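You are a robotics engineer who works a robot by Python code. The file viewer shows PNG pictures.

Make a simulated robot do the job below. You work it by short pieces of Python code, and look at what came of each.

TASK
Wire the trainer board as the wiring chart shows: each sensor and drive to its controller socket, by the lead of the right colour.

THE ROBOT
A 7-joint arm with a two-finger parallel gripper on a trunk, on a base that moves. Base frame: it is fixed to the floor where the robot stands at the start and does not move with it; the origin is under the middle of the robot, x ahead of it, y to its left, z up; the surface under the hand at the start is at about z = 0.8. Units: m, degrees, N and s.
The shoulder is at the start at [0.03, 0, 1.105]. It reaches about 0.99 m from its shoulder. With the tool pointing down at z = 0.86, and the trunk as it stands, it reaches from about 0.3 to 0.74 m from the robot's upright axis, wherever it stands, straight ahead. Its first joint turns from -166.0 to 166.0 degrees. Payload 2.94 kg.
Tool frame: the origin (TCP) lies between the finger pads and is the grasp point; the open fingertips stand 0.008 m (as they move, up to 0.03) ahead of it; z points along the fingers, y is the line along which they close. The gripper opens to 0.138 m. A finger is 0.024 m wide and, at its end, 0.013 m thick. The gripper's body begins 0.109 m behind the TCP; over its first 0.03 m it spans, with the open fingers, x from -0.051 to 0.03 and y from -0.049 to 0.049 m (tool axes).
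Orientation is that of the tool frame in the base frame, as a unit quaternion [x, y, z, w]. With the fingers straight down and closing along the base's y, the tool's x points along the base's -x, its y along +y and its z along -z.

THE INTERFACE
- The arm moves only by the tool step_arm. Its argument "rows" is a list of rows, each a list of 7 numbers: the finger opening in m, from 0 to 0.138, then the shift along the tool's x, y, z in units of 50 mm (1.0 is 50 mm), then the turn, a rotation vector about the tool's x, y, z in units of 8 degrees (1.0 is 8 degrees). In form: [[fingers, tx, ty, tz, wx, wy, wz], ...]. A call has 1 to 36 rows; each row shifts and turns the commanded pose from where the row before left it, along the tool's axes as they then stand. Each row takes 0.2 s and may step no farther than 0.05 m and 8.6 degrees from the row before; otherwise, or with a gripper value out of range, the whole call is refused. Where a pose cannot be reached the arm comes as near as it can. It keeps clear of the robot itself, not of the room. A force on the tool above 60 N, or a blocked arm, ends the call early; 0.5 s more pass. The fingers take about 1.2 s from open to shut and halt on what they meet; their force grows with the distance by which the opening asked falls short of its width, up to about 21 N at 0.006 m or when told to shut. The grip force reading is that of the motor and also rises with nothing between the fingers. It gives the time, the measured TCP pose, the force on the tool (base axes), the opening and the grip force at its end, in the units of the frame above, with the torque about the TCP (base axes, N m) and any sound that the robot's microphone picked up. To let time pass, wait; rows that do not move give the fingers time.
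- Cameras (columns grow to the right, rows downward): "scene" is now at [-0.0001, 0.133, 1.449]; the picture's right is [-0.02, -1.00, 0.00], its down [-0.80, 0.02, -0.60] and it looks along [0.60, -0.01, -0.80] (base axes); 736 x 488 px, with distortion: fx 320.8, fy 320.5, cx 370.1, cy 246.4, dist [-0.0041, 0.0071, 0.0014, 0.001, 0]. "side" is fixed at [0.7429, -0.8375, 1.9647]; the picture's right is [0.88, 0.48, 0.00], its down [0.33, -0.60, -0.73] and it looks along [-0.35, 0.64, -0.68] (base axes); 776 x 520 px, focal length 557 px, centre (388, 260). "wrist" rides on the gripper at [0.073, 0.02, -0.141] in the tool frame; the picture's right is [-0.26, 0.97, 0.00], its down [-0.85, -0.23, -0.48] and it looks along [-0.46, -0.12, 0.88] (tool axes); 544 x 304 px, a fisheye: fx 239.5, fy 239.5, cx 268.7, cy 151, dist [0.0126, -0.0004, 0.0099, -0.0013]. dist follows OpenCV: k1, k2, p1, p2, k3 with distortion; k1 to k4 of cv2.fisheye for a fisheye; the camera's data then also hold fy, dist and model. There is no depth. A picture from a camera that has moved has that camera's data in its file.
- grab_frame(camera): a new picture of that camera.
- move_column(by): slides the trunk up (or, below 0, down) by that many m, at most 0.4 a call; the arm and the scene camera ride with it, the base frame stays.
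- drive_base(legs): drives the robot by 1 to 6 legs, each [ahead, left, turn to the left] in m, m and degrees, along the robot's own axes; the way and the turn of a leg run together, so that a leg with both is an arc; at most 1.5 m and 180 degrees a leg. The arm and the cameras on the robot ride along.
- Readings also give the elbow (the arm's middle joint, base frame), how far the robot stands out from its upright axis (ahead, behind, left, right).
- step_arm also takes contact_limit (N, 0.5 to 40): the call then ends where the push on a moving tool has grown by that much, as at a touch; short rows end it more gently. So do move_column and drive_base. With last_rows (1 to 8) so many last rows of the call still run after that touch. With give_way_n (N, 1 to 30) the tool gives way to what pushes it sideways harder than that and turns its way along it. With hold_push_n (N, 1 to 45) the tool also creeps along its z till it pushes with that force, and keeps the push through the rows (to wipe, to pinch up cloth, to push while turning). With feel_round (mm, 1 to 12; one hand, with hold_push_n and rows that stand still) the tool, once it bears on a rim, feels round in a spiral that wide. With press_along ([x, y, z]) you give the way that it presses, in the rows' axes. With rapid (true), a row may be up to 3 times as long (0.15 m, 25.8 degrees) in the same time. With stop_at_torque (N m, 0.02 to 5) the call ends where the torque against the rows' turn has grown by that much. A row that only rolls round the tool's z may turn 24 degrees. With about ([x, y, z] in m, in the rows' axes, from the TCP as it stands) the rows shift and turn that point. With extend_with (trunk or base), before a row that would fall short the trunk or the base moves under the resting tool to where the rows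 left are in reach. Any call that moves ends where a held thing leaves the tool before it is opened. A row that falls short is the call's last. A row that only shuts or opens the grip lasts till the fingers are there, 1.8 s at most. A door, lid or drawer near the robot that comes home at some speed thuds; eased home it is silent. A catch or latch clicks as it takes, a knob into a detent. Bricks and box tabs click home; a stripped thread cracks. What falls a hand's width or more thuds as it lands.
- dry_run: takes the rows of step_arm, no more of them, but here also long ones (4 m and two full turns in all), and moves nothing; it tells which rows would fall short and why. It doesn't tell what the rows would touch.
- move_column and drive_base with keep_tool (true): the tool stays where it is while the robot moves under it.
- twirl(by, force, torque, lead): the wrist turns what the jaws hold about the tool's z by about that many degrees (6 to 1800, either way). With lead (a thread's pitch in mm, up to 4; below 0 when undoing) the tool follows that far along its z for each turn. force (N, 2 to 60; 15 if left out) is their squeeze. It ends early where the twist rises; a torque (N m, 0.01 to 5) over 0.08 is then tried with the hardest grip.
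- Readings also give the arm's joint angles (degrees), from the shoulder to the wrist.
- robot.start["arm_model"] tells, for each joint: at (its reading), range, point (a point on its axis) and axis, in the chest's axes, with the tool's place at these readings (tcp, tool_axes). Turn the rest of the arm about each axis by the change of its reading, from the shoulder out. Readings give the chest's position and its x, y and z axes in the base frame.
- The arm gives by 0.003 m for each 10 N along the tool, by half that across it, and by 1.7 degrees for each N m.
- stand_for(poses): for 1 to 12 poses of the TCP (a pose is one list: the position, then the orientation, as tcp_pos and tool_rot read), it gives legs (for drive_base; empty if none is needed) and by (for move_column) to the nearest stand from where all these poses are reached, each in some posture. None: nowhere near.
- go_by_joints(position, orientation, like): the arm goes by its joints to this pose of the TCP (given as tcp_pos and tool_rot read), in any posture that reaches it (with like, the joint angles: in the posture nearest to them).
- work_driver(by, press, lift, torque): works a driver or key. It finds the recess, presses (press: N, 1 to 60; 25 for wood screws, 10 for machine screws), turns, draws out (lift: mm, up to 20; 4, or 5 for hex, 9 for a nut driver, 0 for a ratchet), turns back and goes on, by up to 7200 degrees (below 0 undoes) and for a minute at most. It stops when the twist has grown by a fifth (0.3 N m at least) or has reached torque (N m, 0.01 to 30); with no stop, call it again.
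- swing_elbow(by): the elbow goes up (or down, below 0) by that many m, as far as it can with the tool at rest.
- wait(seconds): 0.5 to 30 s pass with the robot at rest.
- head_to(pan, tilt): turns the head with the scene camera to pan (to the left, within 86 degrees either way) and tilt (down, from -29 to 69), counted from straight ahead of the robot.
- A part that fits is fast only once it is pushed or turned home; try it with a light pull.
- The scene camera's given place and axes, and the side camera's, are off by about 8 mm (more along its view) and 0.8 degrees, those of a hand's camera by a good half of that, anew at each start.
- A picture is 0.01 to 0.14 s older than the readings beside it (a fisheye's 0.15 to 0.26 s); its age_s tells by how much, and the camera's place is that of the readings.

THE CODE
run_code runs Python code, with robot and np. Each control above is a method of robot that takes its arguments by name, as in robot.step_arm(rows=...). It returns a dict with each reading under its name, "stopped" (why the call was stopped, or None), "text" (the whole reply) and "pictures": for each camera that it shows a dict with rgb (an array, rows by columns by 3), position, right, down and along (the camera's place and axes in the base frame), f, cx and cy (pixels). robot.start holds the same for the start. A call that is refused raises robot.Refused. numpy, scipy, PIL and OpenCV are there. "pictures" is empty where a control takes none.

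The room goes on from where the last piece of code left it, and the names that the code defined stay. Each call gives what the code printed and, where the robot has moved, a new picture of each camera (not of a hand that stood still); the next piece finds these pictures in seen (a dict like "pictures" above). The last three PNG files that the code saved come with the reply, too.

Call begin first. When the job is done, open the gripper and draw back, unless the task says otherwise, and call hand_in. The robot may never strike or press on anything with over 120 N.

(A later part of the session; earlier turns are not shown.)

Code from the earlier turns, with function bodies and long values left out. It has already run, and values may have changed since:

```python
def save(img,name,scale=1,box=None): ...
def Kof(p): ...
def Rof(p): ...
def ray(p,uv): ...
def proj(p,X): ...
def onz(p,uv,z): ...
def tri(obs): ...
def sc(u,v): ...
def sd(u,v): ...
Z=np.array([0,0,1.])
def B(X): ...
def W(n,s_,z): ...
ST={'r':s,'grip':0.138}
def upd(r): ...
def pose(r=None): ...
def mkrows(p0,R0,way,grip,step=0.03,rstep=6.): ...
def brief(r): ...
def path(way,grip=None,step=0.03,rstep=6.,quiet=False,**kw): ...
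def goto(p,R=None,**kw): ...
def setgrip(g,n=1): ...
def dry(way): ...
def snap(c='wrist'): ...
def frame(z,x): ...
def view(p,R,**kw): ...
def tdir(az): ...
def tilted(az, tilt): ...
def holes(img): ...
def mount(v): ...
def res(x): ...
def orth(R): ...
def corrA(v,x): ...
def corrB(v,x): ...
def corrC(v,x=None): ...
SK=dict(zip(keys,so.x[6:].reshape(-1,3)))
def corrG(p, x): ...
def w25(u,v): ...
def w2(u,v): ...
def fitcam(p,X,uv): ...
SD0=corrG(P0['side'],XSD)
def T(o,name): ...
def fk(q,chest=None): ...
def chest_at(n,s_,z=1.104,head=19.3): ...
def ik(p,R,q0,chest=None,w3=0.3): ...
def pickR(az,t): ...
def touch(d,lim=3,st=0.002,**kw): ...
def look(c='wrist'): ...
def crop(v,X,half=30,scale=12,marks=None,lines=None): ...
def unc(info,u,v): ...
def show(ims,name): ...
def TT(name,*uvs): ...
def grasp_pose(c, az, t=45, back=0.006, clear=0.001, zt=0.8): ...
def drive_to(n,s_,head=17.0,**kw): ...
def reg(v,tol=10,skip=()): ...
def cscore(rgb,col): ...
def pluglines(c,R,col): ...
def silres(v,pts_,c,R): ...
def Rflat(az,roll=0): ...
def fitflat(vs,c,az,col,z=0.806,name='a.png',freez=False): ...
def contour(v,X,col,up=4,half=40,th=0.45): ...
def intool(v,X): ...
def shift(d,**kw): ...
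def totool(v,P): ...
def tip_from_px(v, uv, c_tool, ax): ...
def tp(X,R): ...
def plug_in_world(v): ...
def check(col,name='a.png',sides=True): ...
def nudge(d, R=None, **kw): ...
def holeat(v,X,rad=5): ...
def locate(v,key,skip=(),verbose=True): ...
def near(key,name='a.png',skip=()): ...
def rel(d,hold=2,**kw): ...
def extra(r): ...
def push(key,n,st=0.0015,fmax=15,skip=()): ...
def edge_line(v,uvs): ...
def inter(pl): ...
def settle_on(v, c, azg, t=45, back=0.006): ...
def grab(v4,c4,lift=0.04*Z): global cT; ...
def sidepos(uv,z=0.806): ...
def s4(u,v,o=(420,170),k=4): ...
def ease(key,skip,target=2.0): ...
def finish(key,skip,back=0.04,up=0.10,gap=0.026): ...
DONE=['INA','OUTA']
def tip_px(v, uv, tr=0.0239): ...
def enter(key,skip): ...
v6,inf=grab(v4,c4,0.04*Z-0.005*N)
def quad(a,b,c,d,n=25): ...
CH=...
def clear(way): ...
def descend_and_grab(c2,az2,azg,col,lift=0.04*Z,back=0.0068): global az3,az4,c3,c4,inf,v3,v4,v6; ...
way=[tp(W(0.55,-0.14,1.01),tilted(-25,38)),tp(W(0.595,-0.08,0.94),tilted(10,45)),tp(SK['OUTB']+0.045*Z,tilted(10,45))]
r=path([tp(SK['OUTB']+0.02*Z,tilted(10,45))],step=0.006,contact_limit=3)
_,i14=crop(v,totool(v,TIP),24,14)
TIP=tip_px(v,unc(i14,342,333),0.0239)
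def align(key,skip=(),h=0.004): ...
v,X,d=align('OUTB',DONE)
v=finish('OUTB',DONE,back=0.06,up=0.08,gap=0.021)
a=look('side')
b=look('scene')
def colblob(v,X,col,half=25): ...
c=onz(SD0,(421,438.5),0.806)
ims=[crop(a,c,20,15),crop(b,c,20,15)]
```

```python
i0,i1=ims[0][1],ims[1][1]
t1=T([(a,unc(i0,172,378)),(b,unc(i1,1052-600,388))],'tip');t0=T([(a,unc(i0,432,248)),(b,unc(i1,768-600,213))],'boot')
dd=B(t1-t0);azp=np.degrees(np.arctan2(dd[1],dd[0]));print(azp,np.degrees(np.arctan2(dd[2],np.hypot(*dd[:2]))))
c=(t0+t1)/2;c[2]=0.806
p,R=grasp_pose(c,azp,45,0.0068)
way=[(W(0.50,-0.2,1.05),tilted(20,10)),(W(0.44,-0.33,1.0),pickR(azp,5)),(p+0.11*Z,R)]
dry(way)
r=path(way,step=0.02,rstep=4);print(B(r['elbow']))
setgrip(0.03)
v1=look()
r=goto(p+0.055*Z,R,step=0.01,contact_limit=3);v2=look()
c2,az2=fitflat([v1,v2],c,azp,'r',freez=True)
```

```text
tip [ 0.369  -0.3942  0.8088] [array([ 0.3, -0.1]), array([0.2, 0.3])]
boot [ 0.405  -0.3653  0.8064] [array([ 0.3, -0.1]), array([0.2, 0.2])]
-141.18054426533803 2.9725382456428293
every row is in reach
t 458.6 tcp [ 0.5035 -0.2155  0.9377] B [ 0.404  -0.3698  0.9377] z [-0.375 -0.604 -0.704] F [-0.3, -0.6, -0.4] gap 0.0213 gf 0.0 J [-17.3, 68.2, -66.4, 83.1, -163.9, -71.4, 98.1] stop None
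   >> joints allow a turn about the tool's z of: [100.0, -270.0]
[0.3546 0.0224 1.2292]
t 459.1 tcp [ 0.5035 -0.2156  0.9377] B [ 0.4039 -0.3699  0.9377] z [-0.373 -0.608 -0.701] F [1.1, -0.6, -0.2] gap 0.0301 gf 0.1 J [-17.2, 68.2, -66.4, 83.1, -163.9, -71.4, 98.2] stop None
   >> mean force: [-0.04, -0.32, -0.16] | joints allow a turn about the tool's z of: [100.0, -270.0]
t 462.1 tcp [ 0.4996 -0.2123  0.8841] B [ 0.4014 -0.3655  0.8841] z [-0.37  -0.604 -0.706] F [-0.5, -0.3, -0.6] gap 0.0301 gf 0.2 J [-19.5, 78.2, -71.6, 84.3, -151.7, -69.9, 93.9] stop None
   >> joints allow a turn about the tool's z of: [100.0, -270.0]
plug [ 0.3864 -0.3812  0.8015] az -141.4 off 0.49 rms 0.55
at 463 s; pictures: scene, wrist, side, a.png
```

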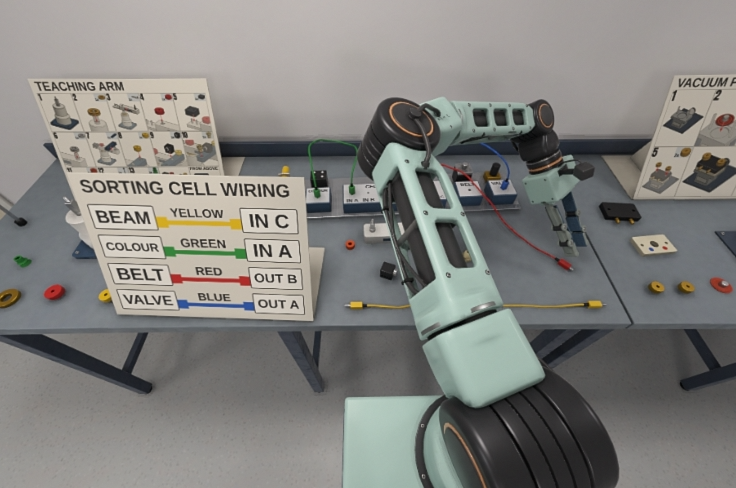

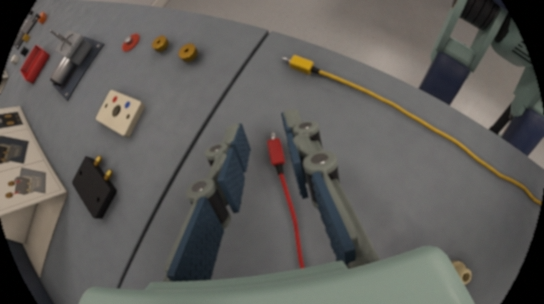

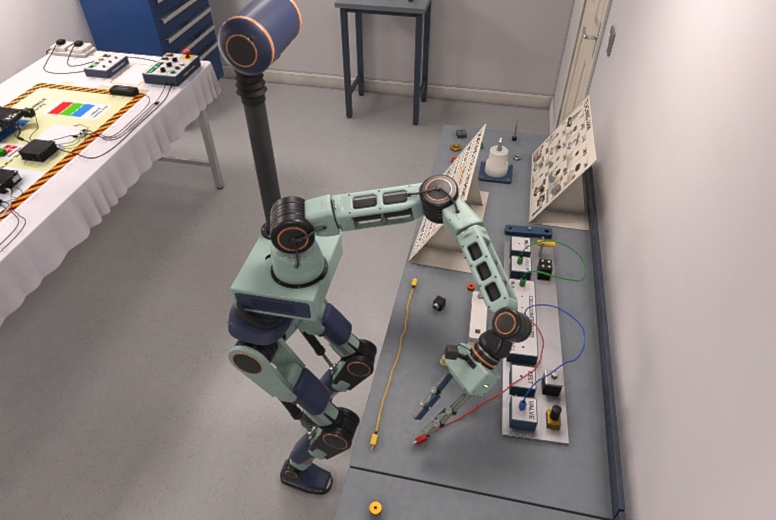

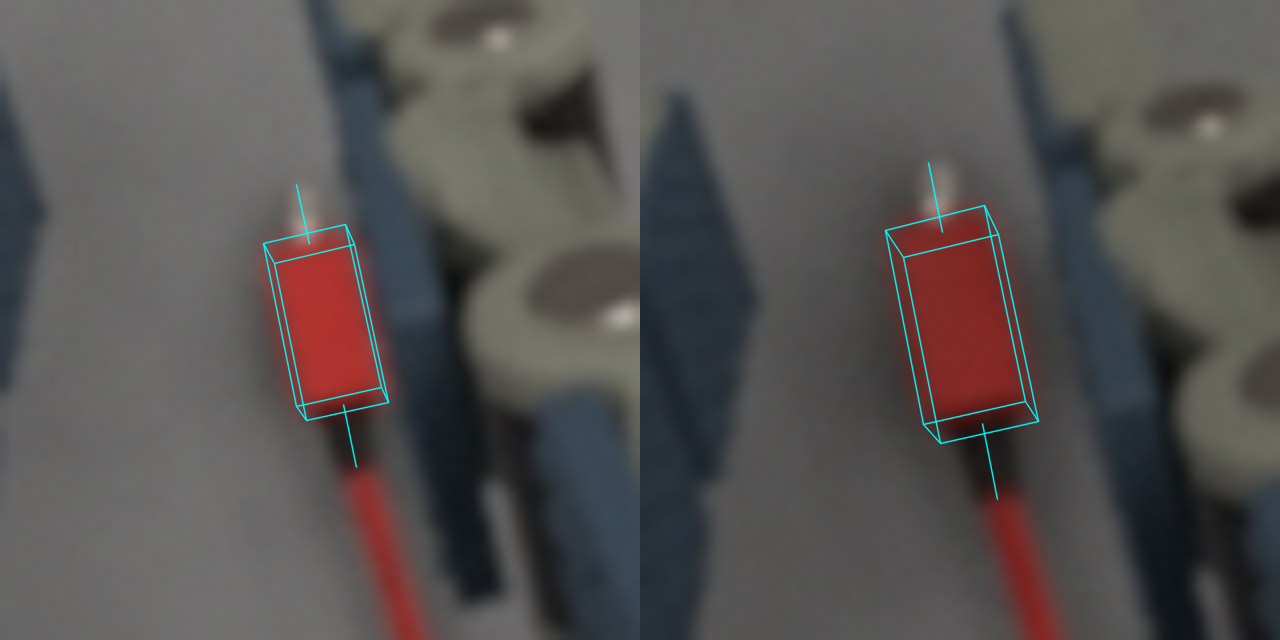

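```python
c2,az2=fitflat([v2],c,azp,'r')
setgrip(0.025)
print(descend_and_grab(c2,az2,-141.5,'r',0.04*Z));print(B(ST['r']['elbow']))
```

```text
plug [ 0.3867 -0.3803  0.806 ] az -141.5 off 0.15 rms 0.51
t 463.2 tcp [ 0.4995 -0.2123  0.8842] B [ 0.4013 -0.3655  0.8842] z [-0.369 -0.604 -0.706] F [0.1, -0.2, 0.1] gap 0.0251 gf 0.0 J [-19.5, 78.1, -71.6, 84.3, -151.7, -69.9, 93.9] stop None
   >> mean force: [0.27, 0.16, -0.11] | joints allow a turn about the tool's z of: [100.0, -270.0]
t 465.2 tcp [ 0.5003 -0.2173  0.8446] B [ 0.4004 -0.3704  0.8446] z [-0.377 -0.6   -0.705] F [0.2, 0.2, 0.3] gap 0.0251 gf 0.1 J [-19.3, 86.2, -75.0, 82.4, -142.8, -71.2, 91.7] stop None
   >> joints allow a turn about the tool's z of: [90.0, -270.0]
plug [ 0.3862 -0.3797  0.806 ] az -141.4 off 0.12 rms 0.42
in tool [-0.0149  0.0015  0.0393]
t 466.8 tcp [ 0.5002 -0.2146  0.8343] B [ 0.4012 -0.3679  0.8343] z [-0.377 -0.596 -0.709] F [-0.1, 0.8, -0.2] gap 0.0251 gf 0.1 J [-19.3, 87.0, -74.4, 82.2, -142.1, -70.8, 92.4] stop None
   >> joints allow a turn about the tool's z of: [90.0, -270.0]
t 468.8 tcp [ 0.5021 -0.2131  0.8294] B [ 0.4034 -0.3671  0.8294] z [-0.377 -0.595 -0.71 ] F [0.2, 0.0, 1.3] gap 0.0251 gf 0.1 J [-19.2, 87.4, -74.2, 82.0, -141.7, -70.7, 92.8] stop stopped in row 8: the force on the tool changed by as much as was asked; the commanded pose now lies on the row's line, as far along as the tool got
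   >> joints allow a turn about the tool's z of: [90.0, -270.0] | stopped in row 8: the force on the tool changed by as much as was asked; the commanded pose now lies on the row's line, as far along as the tool got
t 469.5 tcp [ 0.5001 -0.2144  0.8312] B [ 0.4011 -0.3676  0.8312] z [-0.377 -0.595 -0.71 ] F [0.2, -0.1, -0.3] gap 0.0251 gf 0.0 J [-19.2, 87.3, -74.3, 82.1, -141.7, -70.7, 92.8] stop None
   >> mean force: [0.06, 0.2, 0.3] | joints allow a turn about the tool's z of: [90.0, -270.0]
plug [ 0.3865 -0.3804  0.806 ] az -142.2 off 0.36 rms 0.72
in tool [-0.0036 -0.0002  0.0313] [0.372  0.0402 1.1113]
t 471.0 tcp [ 0.5002 -0.2144  0.8312] B [ 0.4012 -0.3677  0.8312] z [-0.377 -0.595 -0.71 ] F [0.4, 0.0, -1.0] gap 0.0159 gf 0.1 J [-19.2, 87.3, -74.3, 82.1, -141.7, -70.7, 92.8] stop None
   >> mean force: [0.19, 0.11, 0.1] | joints allow a turn about the tool's z of: [90.0, -270.0]
t 472.0 tcp [ 0.5002 -0.2145  0.8312] B [ 0.4012 -0.3678  0.8312] z [-0.375 -0.595 -0.711] F [0.0, -0.3, 0.1] gap 0.0131 gf 21.2 J [-19.2, 87.3, -74.3, 82.1, -141.7, -70.7, 92.8] stop None
   >> mean force: [0.09, 0.11, -0.01] | joints allow a turn about the tool's z of: [90.0, -270.0]
t 473.9 tcp [ 0.502  -0.2146  0.8696] B [ 0.4029 -0.3685  0.8696] z [-0.376 -0.593 -0.712] F [0.2, -0.1, -0.5] gap 0.0131 gf 20.7 J [-19.8, 84.2, -76.8, 82.9, -143.5, -72.9, 90.7] stop None
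   >> joints allow a turn about the tool's z of: [100.0, -270.0]
[-0.0039  0.      0.0316] (235, 102, 10)
True
[0.3716 0.0401 1.1331]
at 474 s; pictures: scene, wrist, side, c.png, b.png, a.png
```

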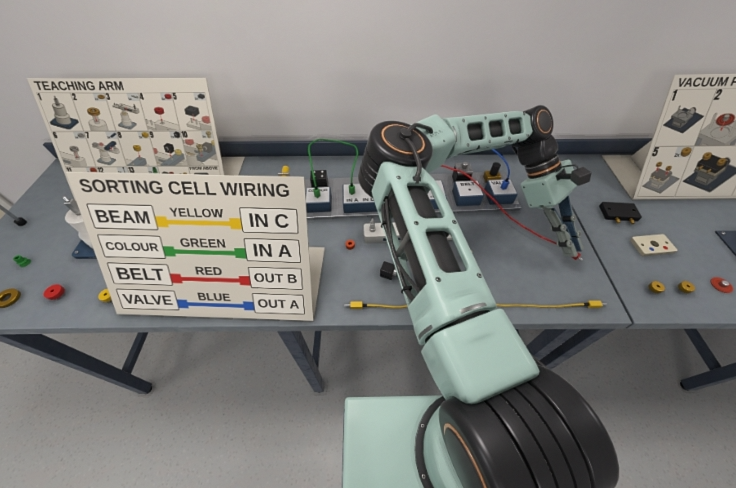

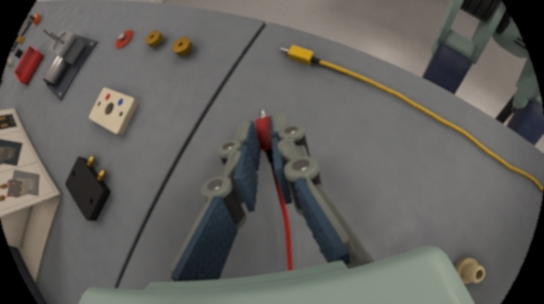

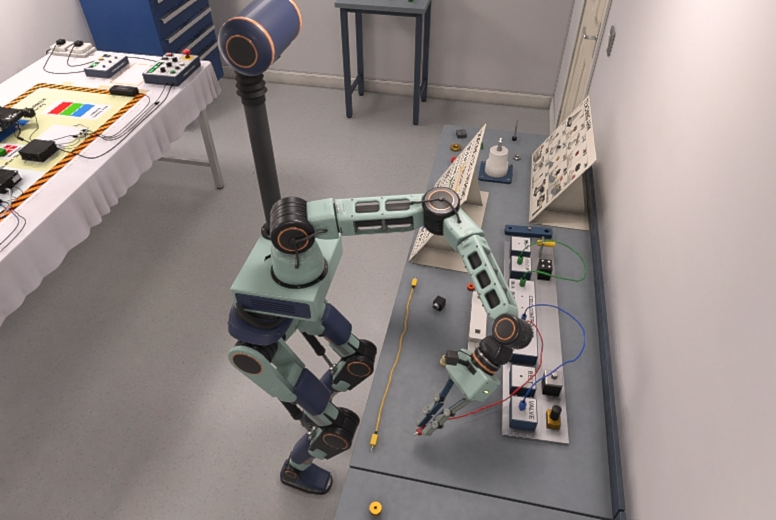

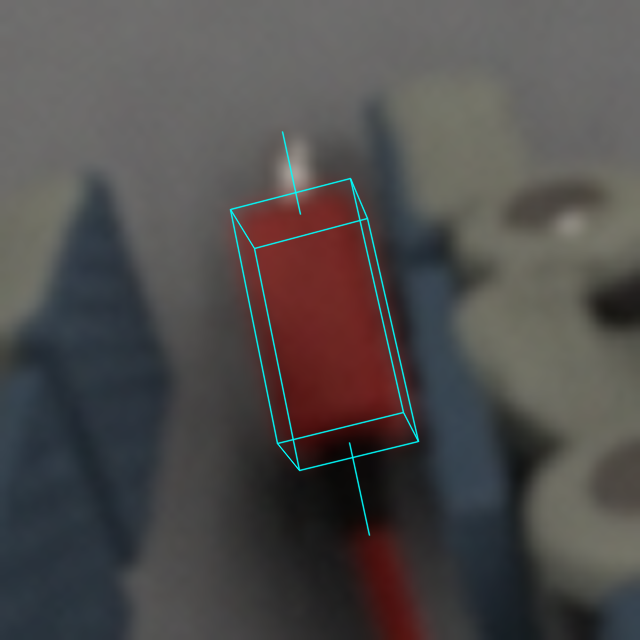

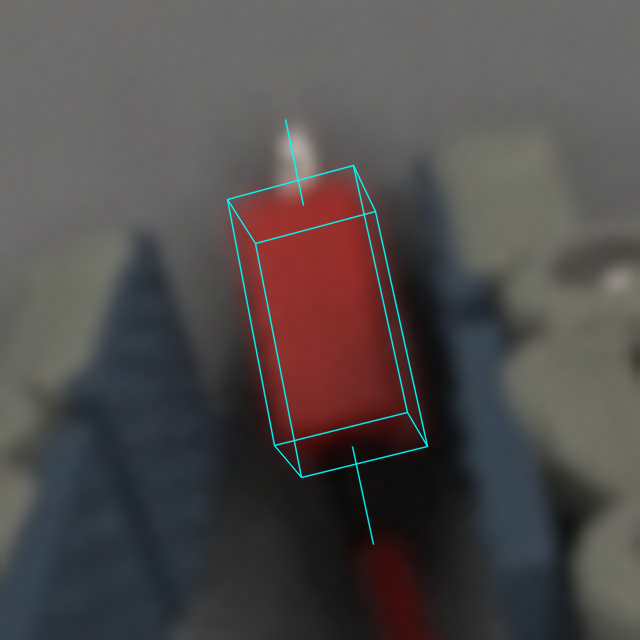

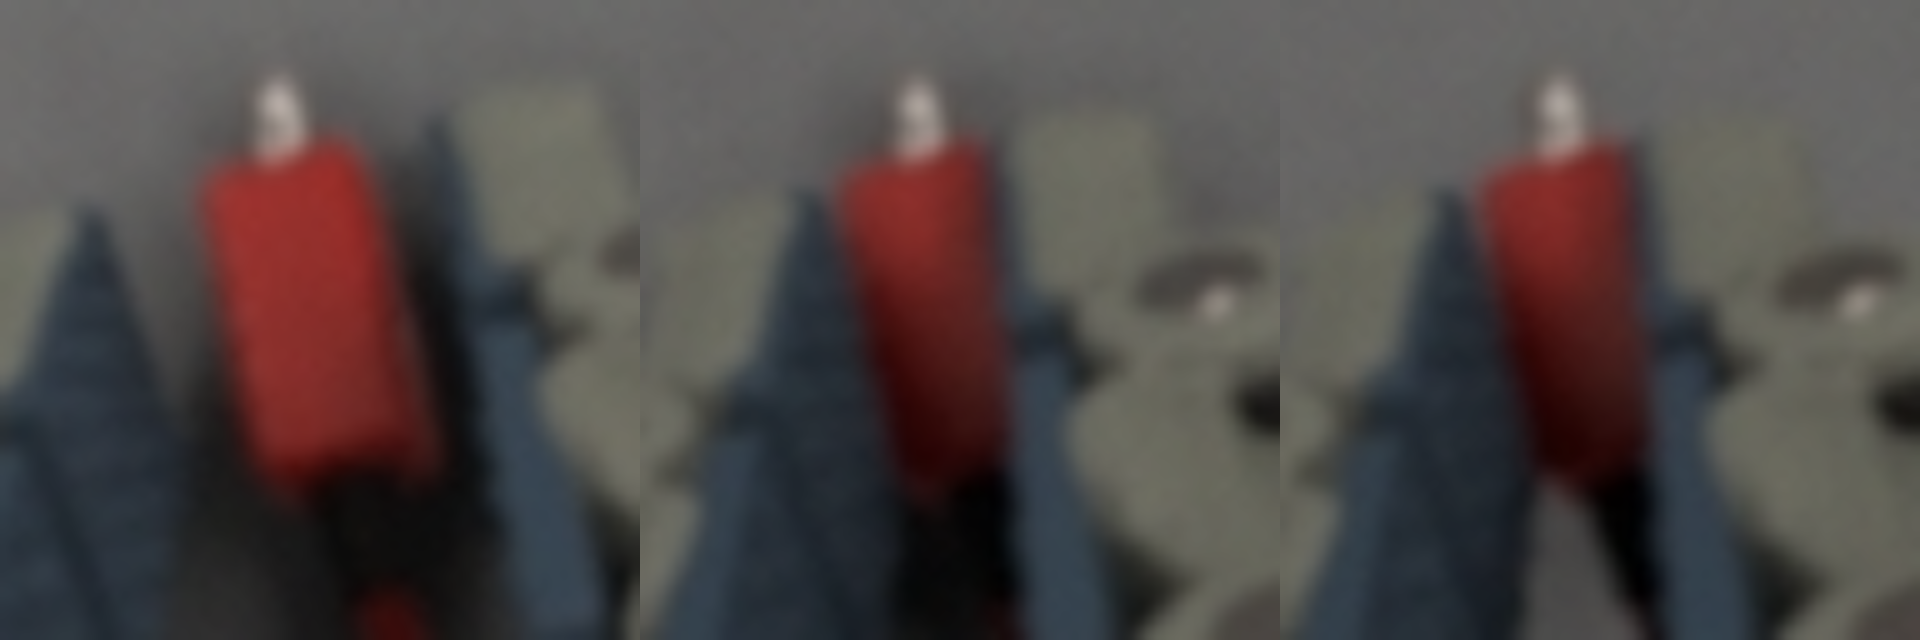

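```python
TIP=tip_px(v6,unc(inf,272,80),0.0241);print(TIP)
def elb():
    P=fk(ST['r']['joint angles'])[2]
    seg=np.vstack([np.linspace(P[1],P[3],12),np.linspace(P[3],P[5],12)])
    dmin=min(np.linalg.norm(CH-x,axis=1).min() for x in seg)
    print('elbow',B(ST['r']['elbow']),'link axis to chart %.3f'%dmin);return dmin
def stepwise(way,n=1,step=0.012,rstep=3,lim=0.13):
    for w in way:
        r=path([w],step=step,rstep=rstep)
        if elb()<lim or r['stopped']: print('halt');return False
    return True
ok=stepwise([tp(W(0.40,-0.38,0.90),pickR(-141,35)),tp(W(0.42,-0.37,0.93),pickR(-141,20)),tp(W(0.45,-0.35,0.95),pickR(-141,0))])
r=upd(robot.swing_elbow(by=0.08));brief(r);elb()
a=look('side');save(a['rgb'],'b.png',4,(350,220,620,490))
```

```text
[0.0121 0.0002 0.0462]
t 476.1 tcp [ 0.5222 -0.1952  0.9313] B [ 0.4283 -0.3568  0.9313] z [-0.304 -0.484 -0.82 ] F [-0.7, 0.6, -0.3] gap 0.0131 gf 20.4 J [-19.0, 74.2, -79.0, 82.4, -142.5, -76.6, 85.1] stop None
   >> joints allow a turn about the tool's z of: [100.0, -270.0]
elbow [0.3621 0.0288 1.1969] link axis to chart 0.217
t 477.5 tcp [ 0.5335 -0.1858  0.9697] B [ 0.4421 -0.3517  0.9697] z [-0.18  -0.291 -0.94 ] F [0.0, 0.5, -0.3] gap 0.0131 gf 21.6 J [-16.1, 63.6, -78.3, 84.5, -137.5, -77.5, 78.6] stop None
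   >> joints allow a turn about the tool's z of: [110.0, -260.0]
elbow [0.3417 0.0085 1.2595] link axis to chart 0.279
t 479.4 tcp [ 0.5458 -0.1734  0.9962] B [ 0.4578 -0.344   0.9962] z [ 0.005  0.003 -1.   ] F [-0.7, -1.0, -0.4] gap 0.0131 gf 21.0 J [-10.1, 52.7, -73.9, 87.5, -128.5, -78.8, 70.8] stop None
   >> joints allow a turn about the tool's z of: [110.0, -260.0]
elbow [ 0.3109 -0.0273  1.3175] link axis to chart 0.351
t 481.1 tcp [ 0.5459 -0.1729  0.996 ] B [ 0.4581 -0.3436  0.996 ] z [ 0.004  0.    -1.   ] F [0.4, 0.6, -0.7] gap 0.0131 gf 20.7 J [13.7, 32.4, -27.7, 87.6, -163.7, -63.8, 93.8] stop None
elbow [ 0.2259 -0.1073  1.3931] link axis to chart 0.443
at 482 s; pictures: scene, wrist, side, b.png
```

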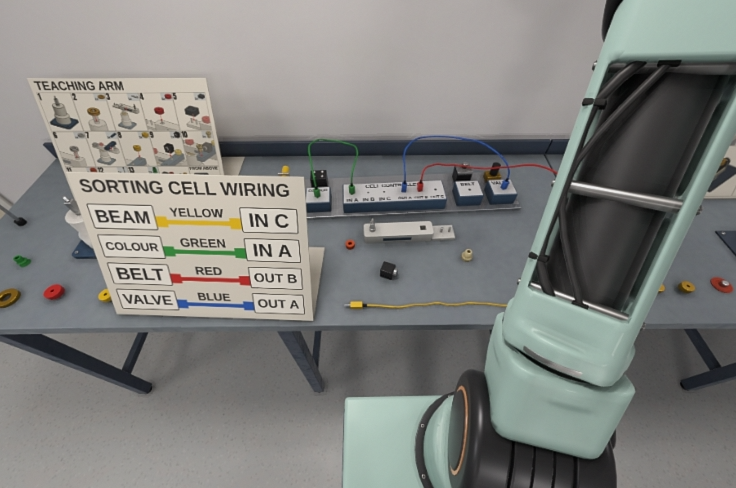

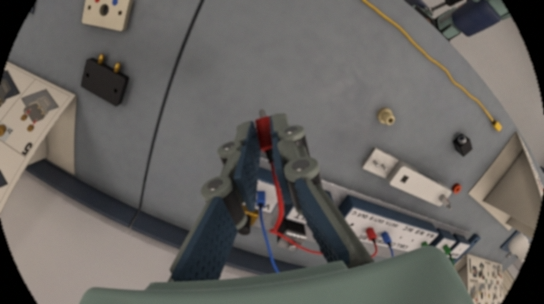

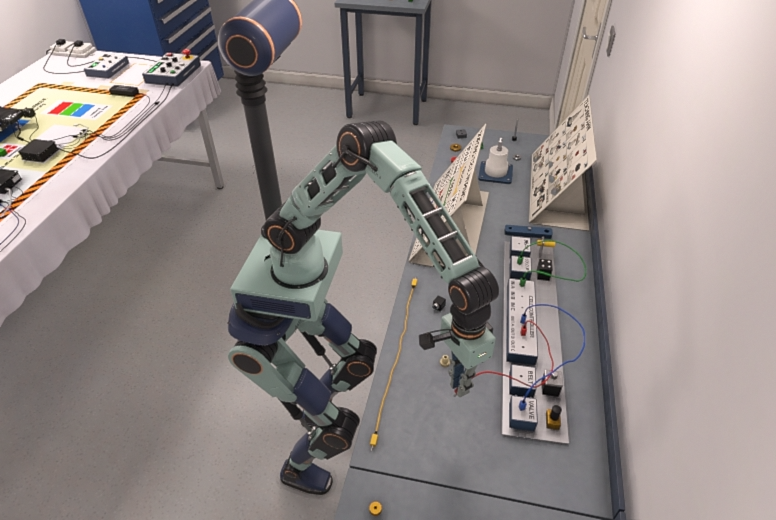

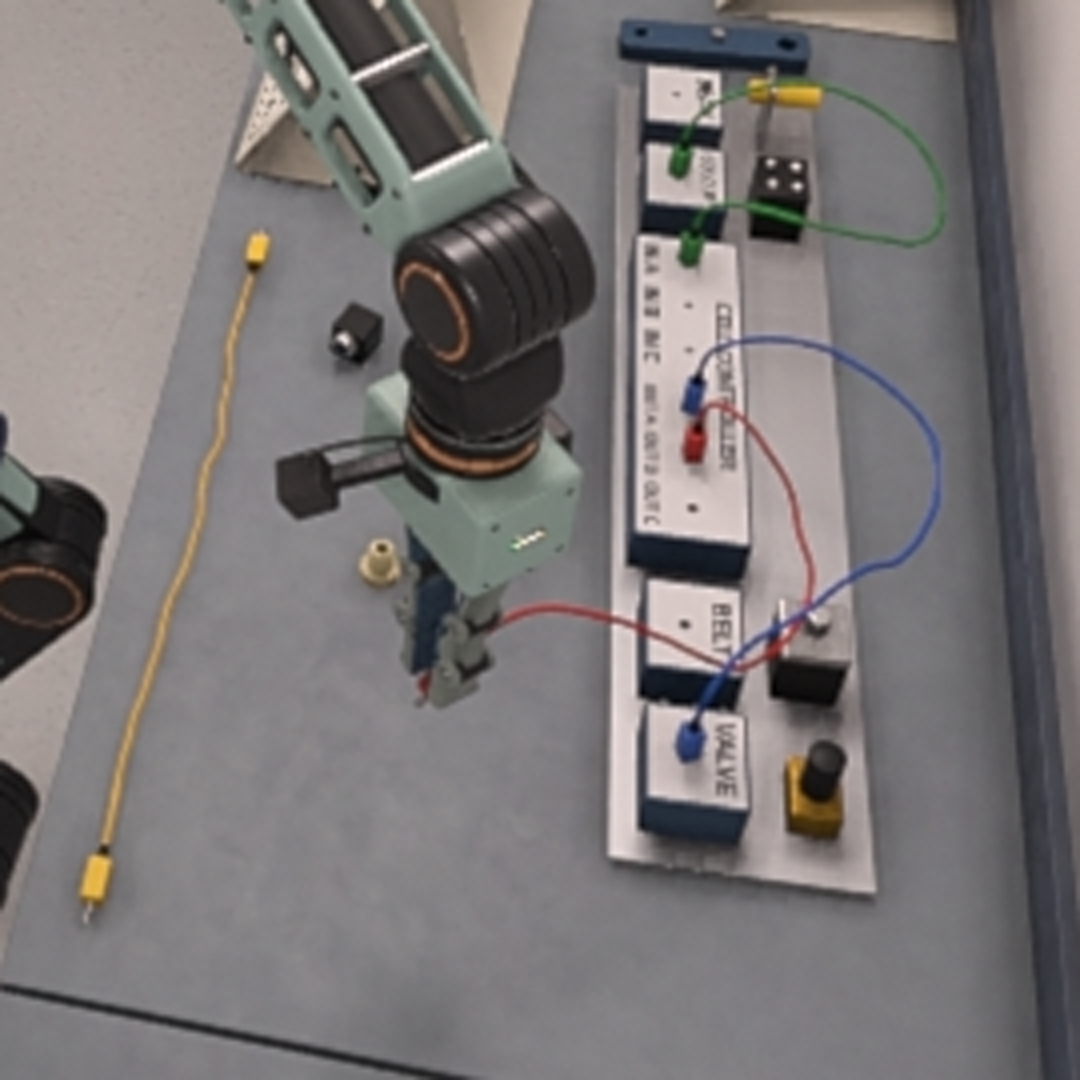

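```python
way=[tp(W(0.50,-0.28,0.94),tilted(28,22)),tp(W(0.55,-0.22,0.92),tilted(15,45)),tp(SK['BELT']+0.04*Z,tilted(12,45))]
dry(way)
ok=stepwise(way,step=0.01,rstep=2.5)
if ok:
    r=path([tp(SK['BELT']+0.02*Z,tilted(12,45))],step=0.006,contact_limit=3)
    v,X,d=near('BELT',skip=DONE)
a=look('side');save(a['rgb'],'b.png',4,(400,220,670,490))
```

```text
every row is in reach
t 483.9 tcp [ 0.5612 -0.1032  0.9877] B [ 0.4956 -0.2829  0.9877] z [ 0.252  0.268 -0.93 ] F [0.0, 1.1, 0.4] gap 0.0131 gf 20.5 J [13.1, 27.4, -28.5, 100.7, -138.3, -53.8, 87.1] stop None
   >> joints allow a turn about the tool's z of: [100.0, -270.0]
elbow [ 0.2008 -0.1015  1.4122] link axis to chart 0.443
t 486.4 tcp [ 0.5699 -0.0414  0.9616] B [ 0.5242 -0.2274  0.9616] z [ 0.582  0.405 -0.705] F [-0.8, -0.5, 0.1] gap 0.0131 gf 20.8 J [22.0, 24.1, -15.2, 121.8, -91.7, -39.9, 53.2] stop None
   >> joints allow a turn about the tool's z of: [120.0, -220.0]
elbow [ 0.1776 -0.1172  1.4193] link axis to chart 0.443
t 488.4 tcp [0.6159 0.0005 0.9286] B [ 0.5815 -0.2031  0.9286] z [ 0.607  0.365 -0.706] F [-0.3, 0.9, 0.1] gap 0.0131 gf 21.1 J [17.3, 31.0, -11.3, 117.0, -79.5, -32.7, 49.9] stop None
   >> joints allow a turn about the tool's z of: [120.0, -230.0]
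elbow [ 0.2179 -0.1131  1.3953] link axis to chart 0.426
t 489.7 tcp [0.6164 0.0014 0.9051] B [ 0.5822 -0.2024  0.9051] z [ 0.607  0.367 -0.705] F [-0.5, 0.5, 0.0] gap 0.0131 gf 20.8 J [17.6, 34.1, -11.0, 116.9, -74.7, -33.7, 44.9] stop None
   >> joints allow a turn about the tool's z of: [130.0, -280.0]
seen ['INC', 'OUTC', 'BELT'] off [-0.2  0.6 -0.9] socket-tip mm [ -1.6  -0.4 -17.9] res 0.12
mean F [-0.02, -0.01, 0.14]
at 491 s; pictures: scene, wrist, side, a.png, b.png
```

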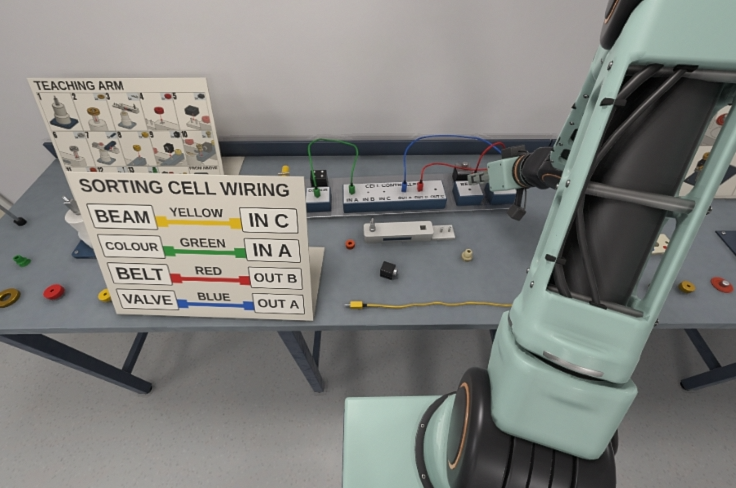

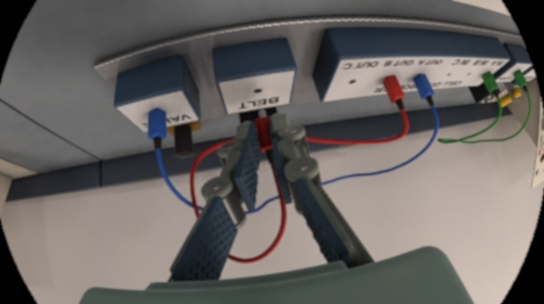

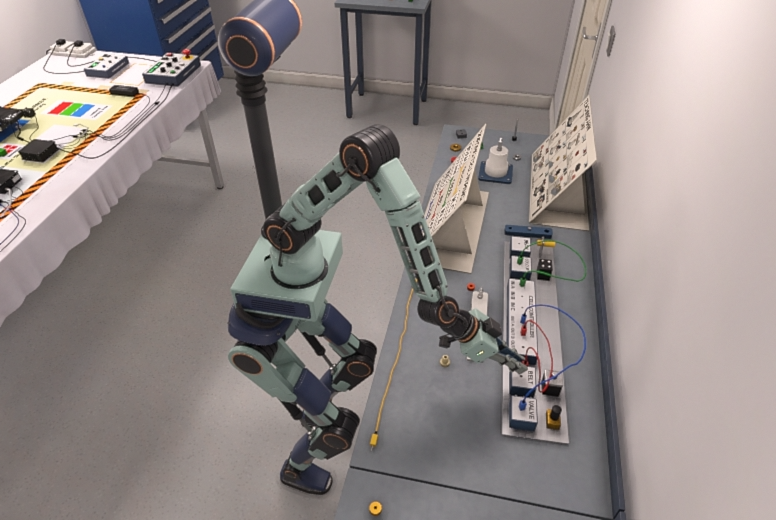

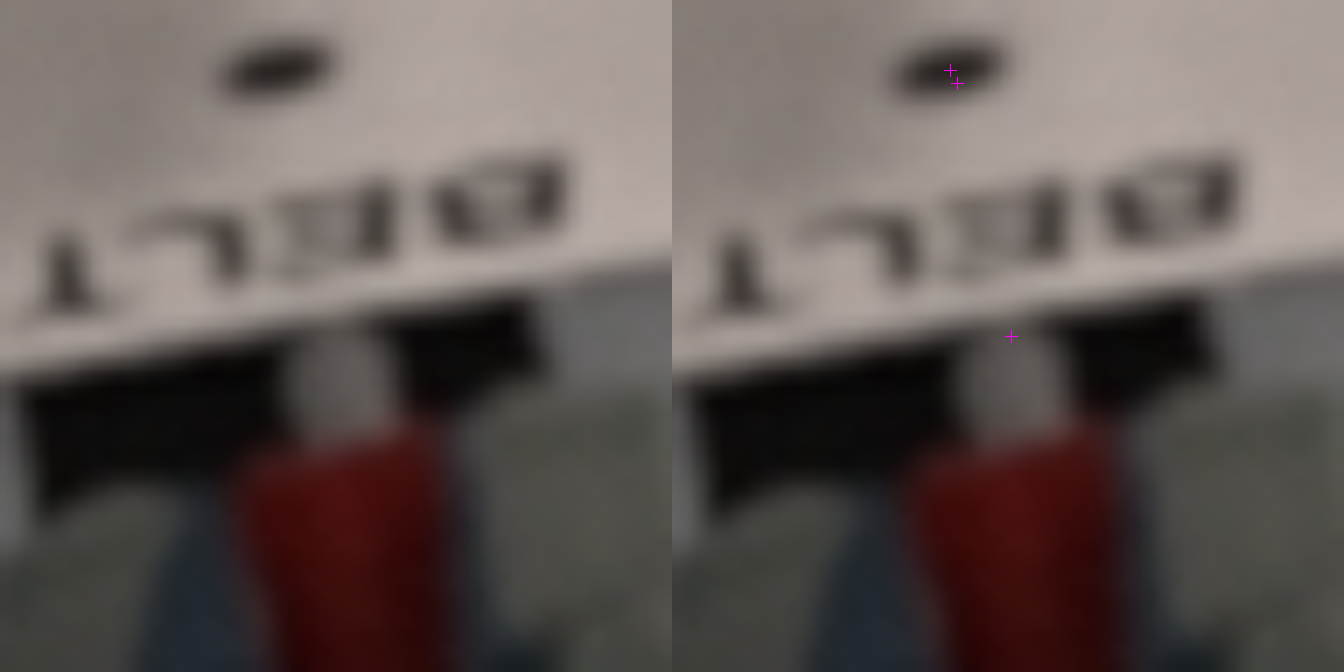

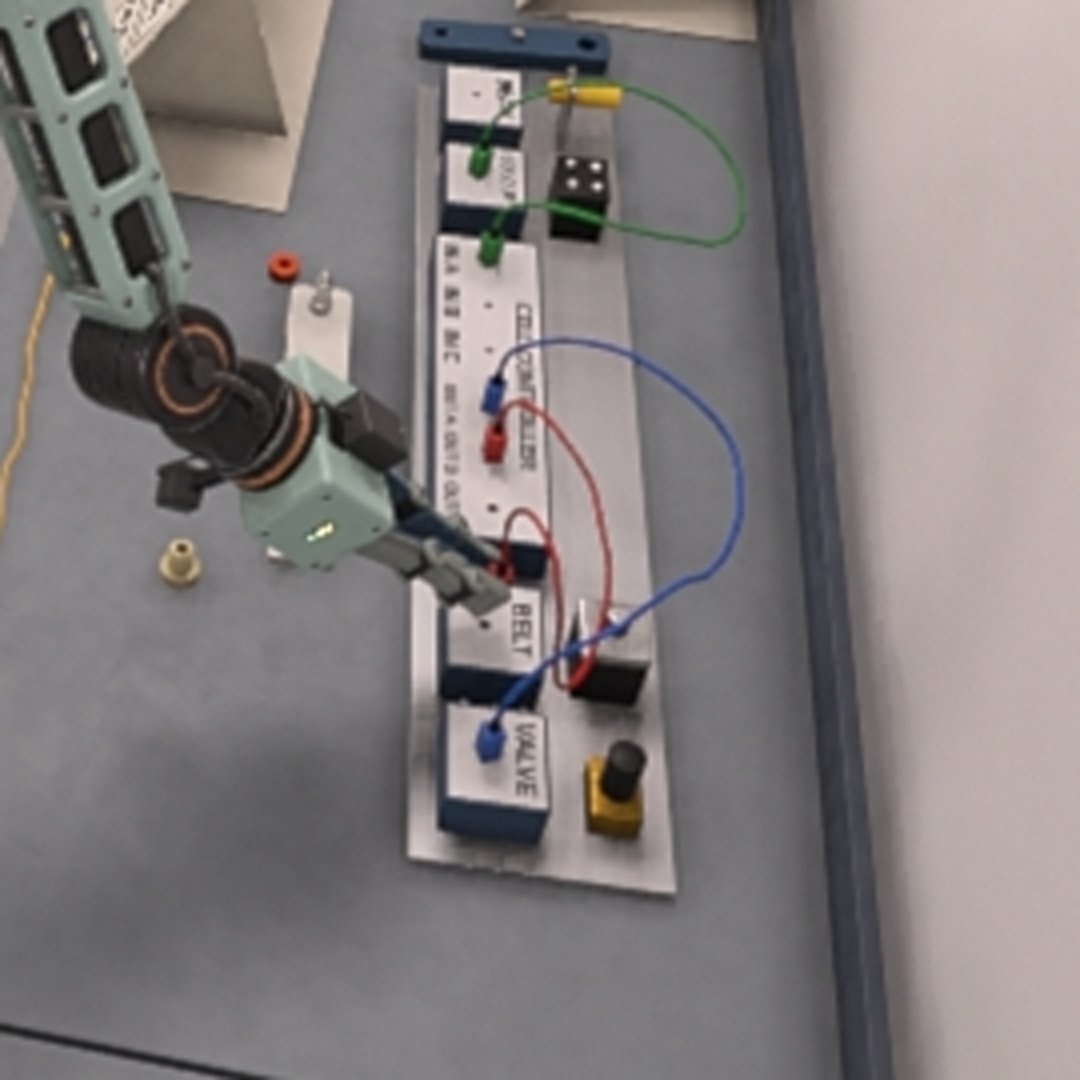

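```python
_,i14=crop(v,totool(v,TIP),24,14)
TIP=tip_px(v,unc(i14,333,335),0.0238);print(TIP)
v,X,d=align('BELT',DONE)
if np.hypot(*d[:2])<0.0008: v=enter('BELT',DONE)
```

```text
[ 0.0124 -0.0001  0.046 ]
seen ['INC', 'OUTC', 'BELT'] off [-0.1  0.6 -0.9] socket-tip mm [ -1.4   0.  -18. ] res 0.18
seen ['INC', 'OUTC', 'BELT'] off [-0.3  0.4  0.7] socket-tip mm [-1.1 -0.5 -4.3] res 0.16
seen ['INC', 'OUTC', 'BELT'] off [-0.  -0.3  0.1] socket-tip mm [-0.  -0.5 -4.6] res 0.07
[17.8, 35.8, -11.0, 117.1, -72.1, -34.6, 41.9] [ 0.2433 -0.1197  1.3752]
t 495.4 tcp [0.616  0.0013 0.8856] B [ 0.5818 -0.2024  0.8856] z [ 0.605  0.37  -0.705] F [0.0, -0.6, -0.3] gap 0.0131 gf 21.2 J [17.8, 36.6, -11.0, 117.2, -70.8, -35.0, 40.6] stop None
   >> joints allow a turn about the tool's z of: [340.0, -270.0]
depth [-0.1 -0.4  1.8] F [ 1.4 -0.4  1.6] z 0.8851 
seen ['INC', 'OUTC'] off [ 0.6 -0.1  0.5] socket-tip mm [-0.1 -0.4  1.8] res 0.07
depth [ 0.5 -0.2  3. ] F [0.5 0.1 3.6] z 0.884 
depth [ 0.1 -0.4  4. ] F [0.3 0.4 4.8] z 0.8845 
depth [ 0.2 -0.3  4.4] F [0.  0.9 6. ] z 0.8841 
depth [ 0.1 -0.3  4.9] F [-0.5 -0.3  7.7] z 0.8809 
depth [ 0.1 -0.2  5.3] F [-0.9  0.5  9.5] z 0.8822 
depth [ 0.1 -0.3  6. ] F [-2.7  1.  11.4] z 0.8813 
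depth [ 0.  -0.2  8.7] F [-0.1 -0.   9. ] z 0.8779 heard: snap
depth [0.5 0.  9.7] F [-0.8  0.3 10.7] z 0.8773 
depth [ 0.4 -0.1 10. ] F [-1.4 -0.7 13.1] z 0.8773 
depth [ 0.3 -0.1 10. ] F [-2.2  0.7 17.4] z 0.8771 
[18.1, 38.5, -11.0, 117.2, -67.4, -36.8, 36.8] [ 0.2532 -0.1271  1.3664]
at 507 s; pictures: scene, wrist, side, a.png, b.png
```

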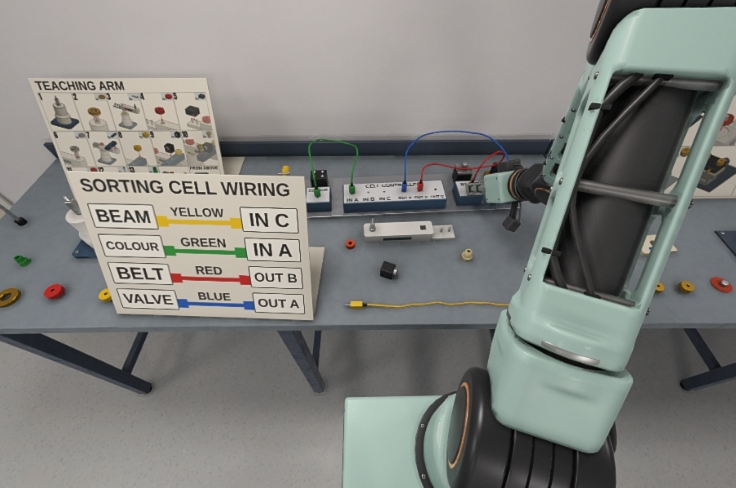

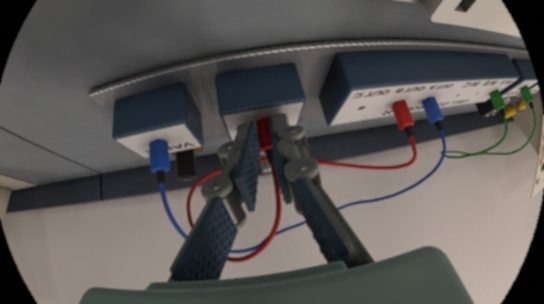

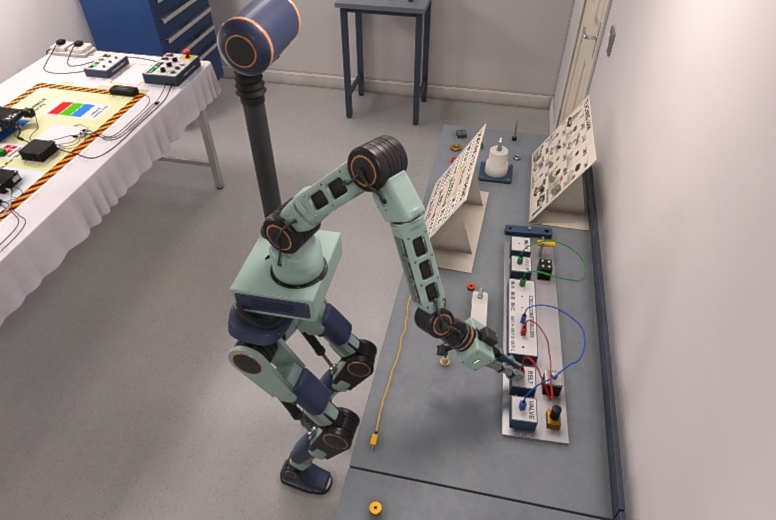

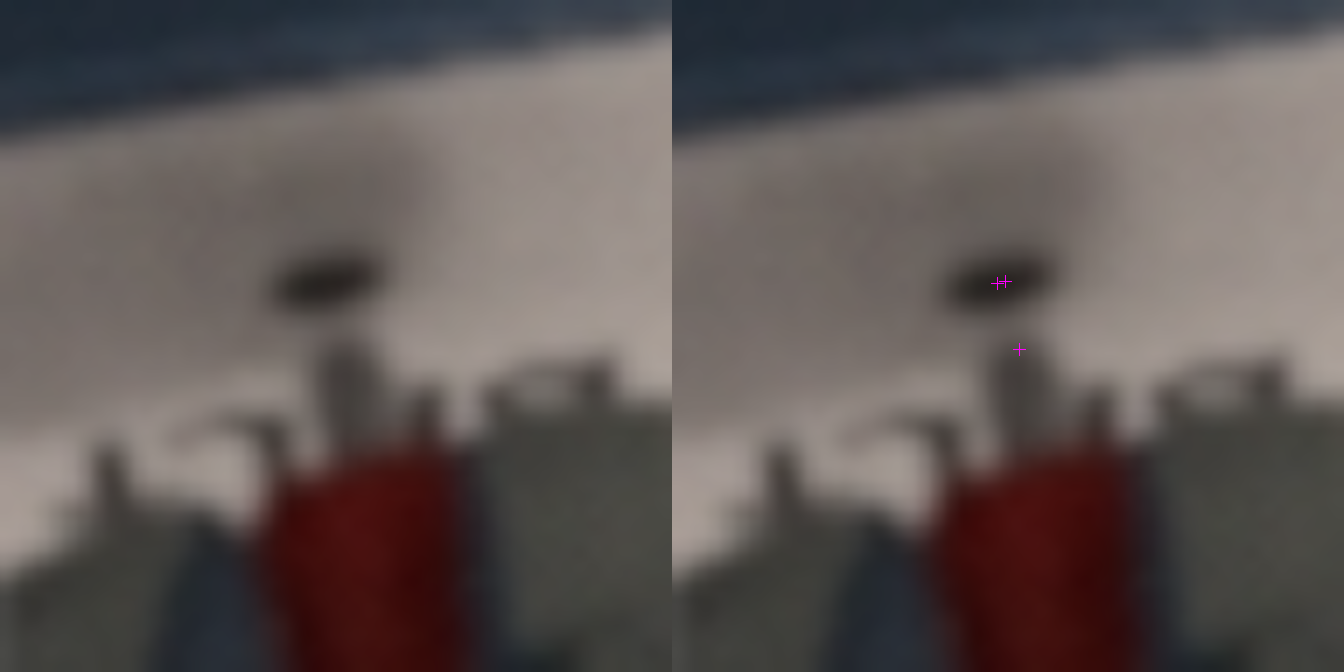

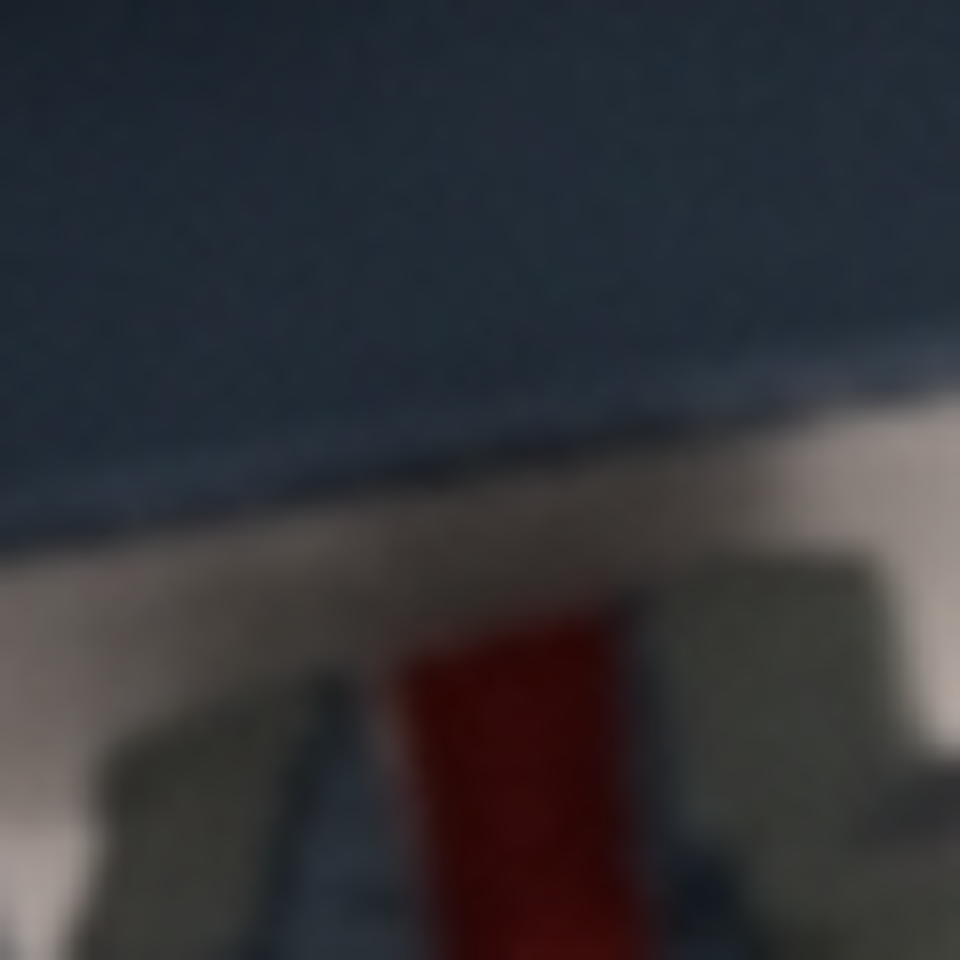

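```python
v=finish('BELT',DONE,back=0.08,up=0.08);DONE.append('BELT')
way=[(W(0.50,-0.25,1.04),tilted(-25,40)),(W(0.47,-0.22,1.06),tilted(-25,15)),(W(0.44,-0.18,1.06),tilted(-25,0))]
dry(way)
ok=stepwise(way,step=0.02,rstep=3.5)
a=look('side');save(a['rgb'],'b.png',4,(350,220,620,490))
```

```text
depth [ 0.4 -0.   9.9] F [-0.4 -0.8  9.8] z 0.8773 
depth [0.6 0.1 9.9] F [ 1.5 -0.4  4.6] z 0.8775 
depth [-0.1 -0.2 10.1] F [ 3.5 -0.6  0.9] z 0.8775 
depth [ 0.6 -0.   9.8] F [ 1.1  0.1 -1.7] z 0.8777 
depth [0.7 0.  9.8] F [-0.2  0.1 -0.1] z 0.8777 
depth [ 0.5 -0.   9.8] F [-0.9 -0.1  3.6] z 0.8775 
t 513.6 tcp [0.6162 0.0011 0.8756] B [ 0.5819 -0.2026  0.8756] z [ 0.601  0.371 -0.708] F [-0.3, 0.5, -0.5] gap 0.0261 gf 0.1 J [18.0, 38.1, -10.8, 116.7, -69.7, -35.1, 39.4] stop None
   >> mean force: [-0.26, -0.28, 1.19] | joints allow a turn about the tool's z of: [340.0, -270.0]
t 516.3 tcp [ 0.5655 -0.0285  0.9365] B [ 0.5243 -0.2138  0.9365] z [ 0.602  0.369 -0.708] F [-0.6, 0.5, 0.3] gap 0.0261 gf 0.0 J [21.1, 25.6, -13.1, 125.1, -81.4, -36.2, 46.2] stop None
   >> joints allow a turn about the tool's z of: [130.0, -220.0]
t 518.0 tcp [ 0.5679 -0.0287  1.0179] B [ 0.5265 -0.2148  1.0179] z [ 0.6    0.368 -0.71 ] F [-0.1, 0.6, -0.7] gap 0.0261 gf 0.1 J [18.9, 15.4, -15.2, 122.1, -101.2, -35.5, 68.6] stop None
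   >> joints allow a turn about the tool's z of: [100.0, -240.0]
every row is in reach
t 520.6 tcp [ 0.5544 -0.0709  1.0378] B [ 0.4998 -0.2502  1.0378] z [ 0.643 -0.065 -0.763] F [0.5, -0.4, -0.4] gap 0.0261 gf 0.0 J [-17.0, 7.5, -40.8, 127.0, -148.3, -8.0, 151.0] stop None
   >> joints allow a turn about the tool's z of: [60.0, -330.0]
elbow [ 0.097  -0.0359  1.4588] link axis to chart 0.421
t 522.6 tcp [ 0.5163 -0.0519  1.0621] B [ 0.4701 -0.2196  1.0621] z [ 0.255 -0.023 -0.967] F [-1.2, -0.8, -0.2] gap 0.0261 gf 0.0 J [-37.7, 20.0, -69.0, 108.2, -154.2, -51.8, 161.3] stop None
   >> joints allow a turn about the tool's z of: [40.0, -340.0]
elbow [0.1488 0.0178 1.4352] link axis to chart 0.446
t 524.1 tcp [ 0.4751 -0.0264  1.0597] B [ 0.4397 -0.1819  1.0597] z [ 0.002 -0.004 -1.   ] F [-0.2, 0.3, 0.1] gap 0.0261 gf 0.2 J [-39.1, 29.8, -74.6, 102.1, -149.8, -71.8, 159.5] stop None
   >> joints allow a turn about the tool's z of: [40.0, -340.0]
elbow [0.1883 0.0538 1.414 ] link axis to chart 0.420
at 525 s; pictures: scene, wrist, side, a.png, b.png
```

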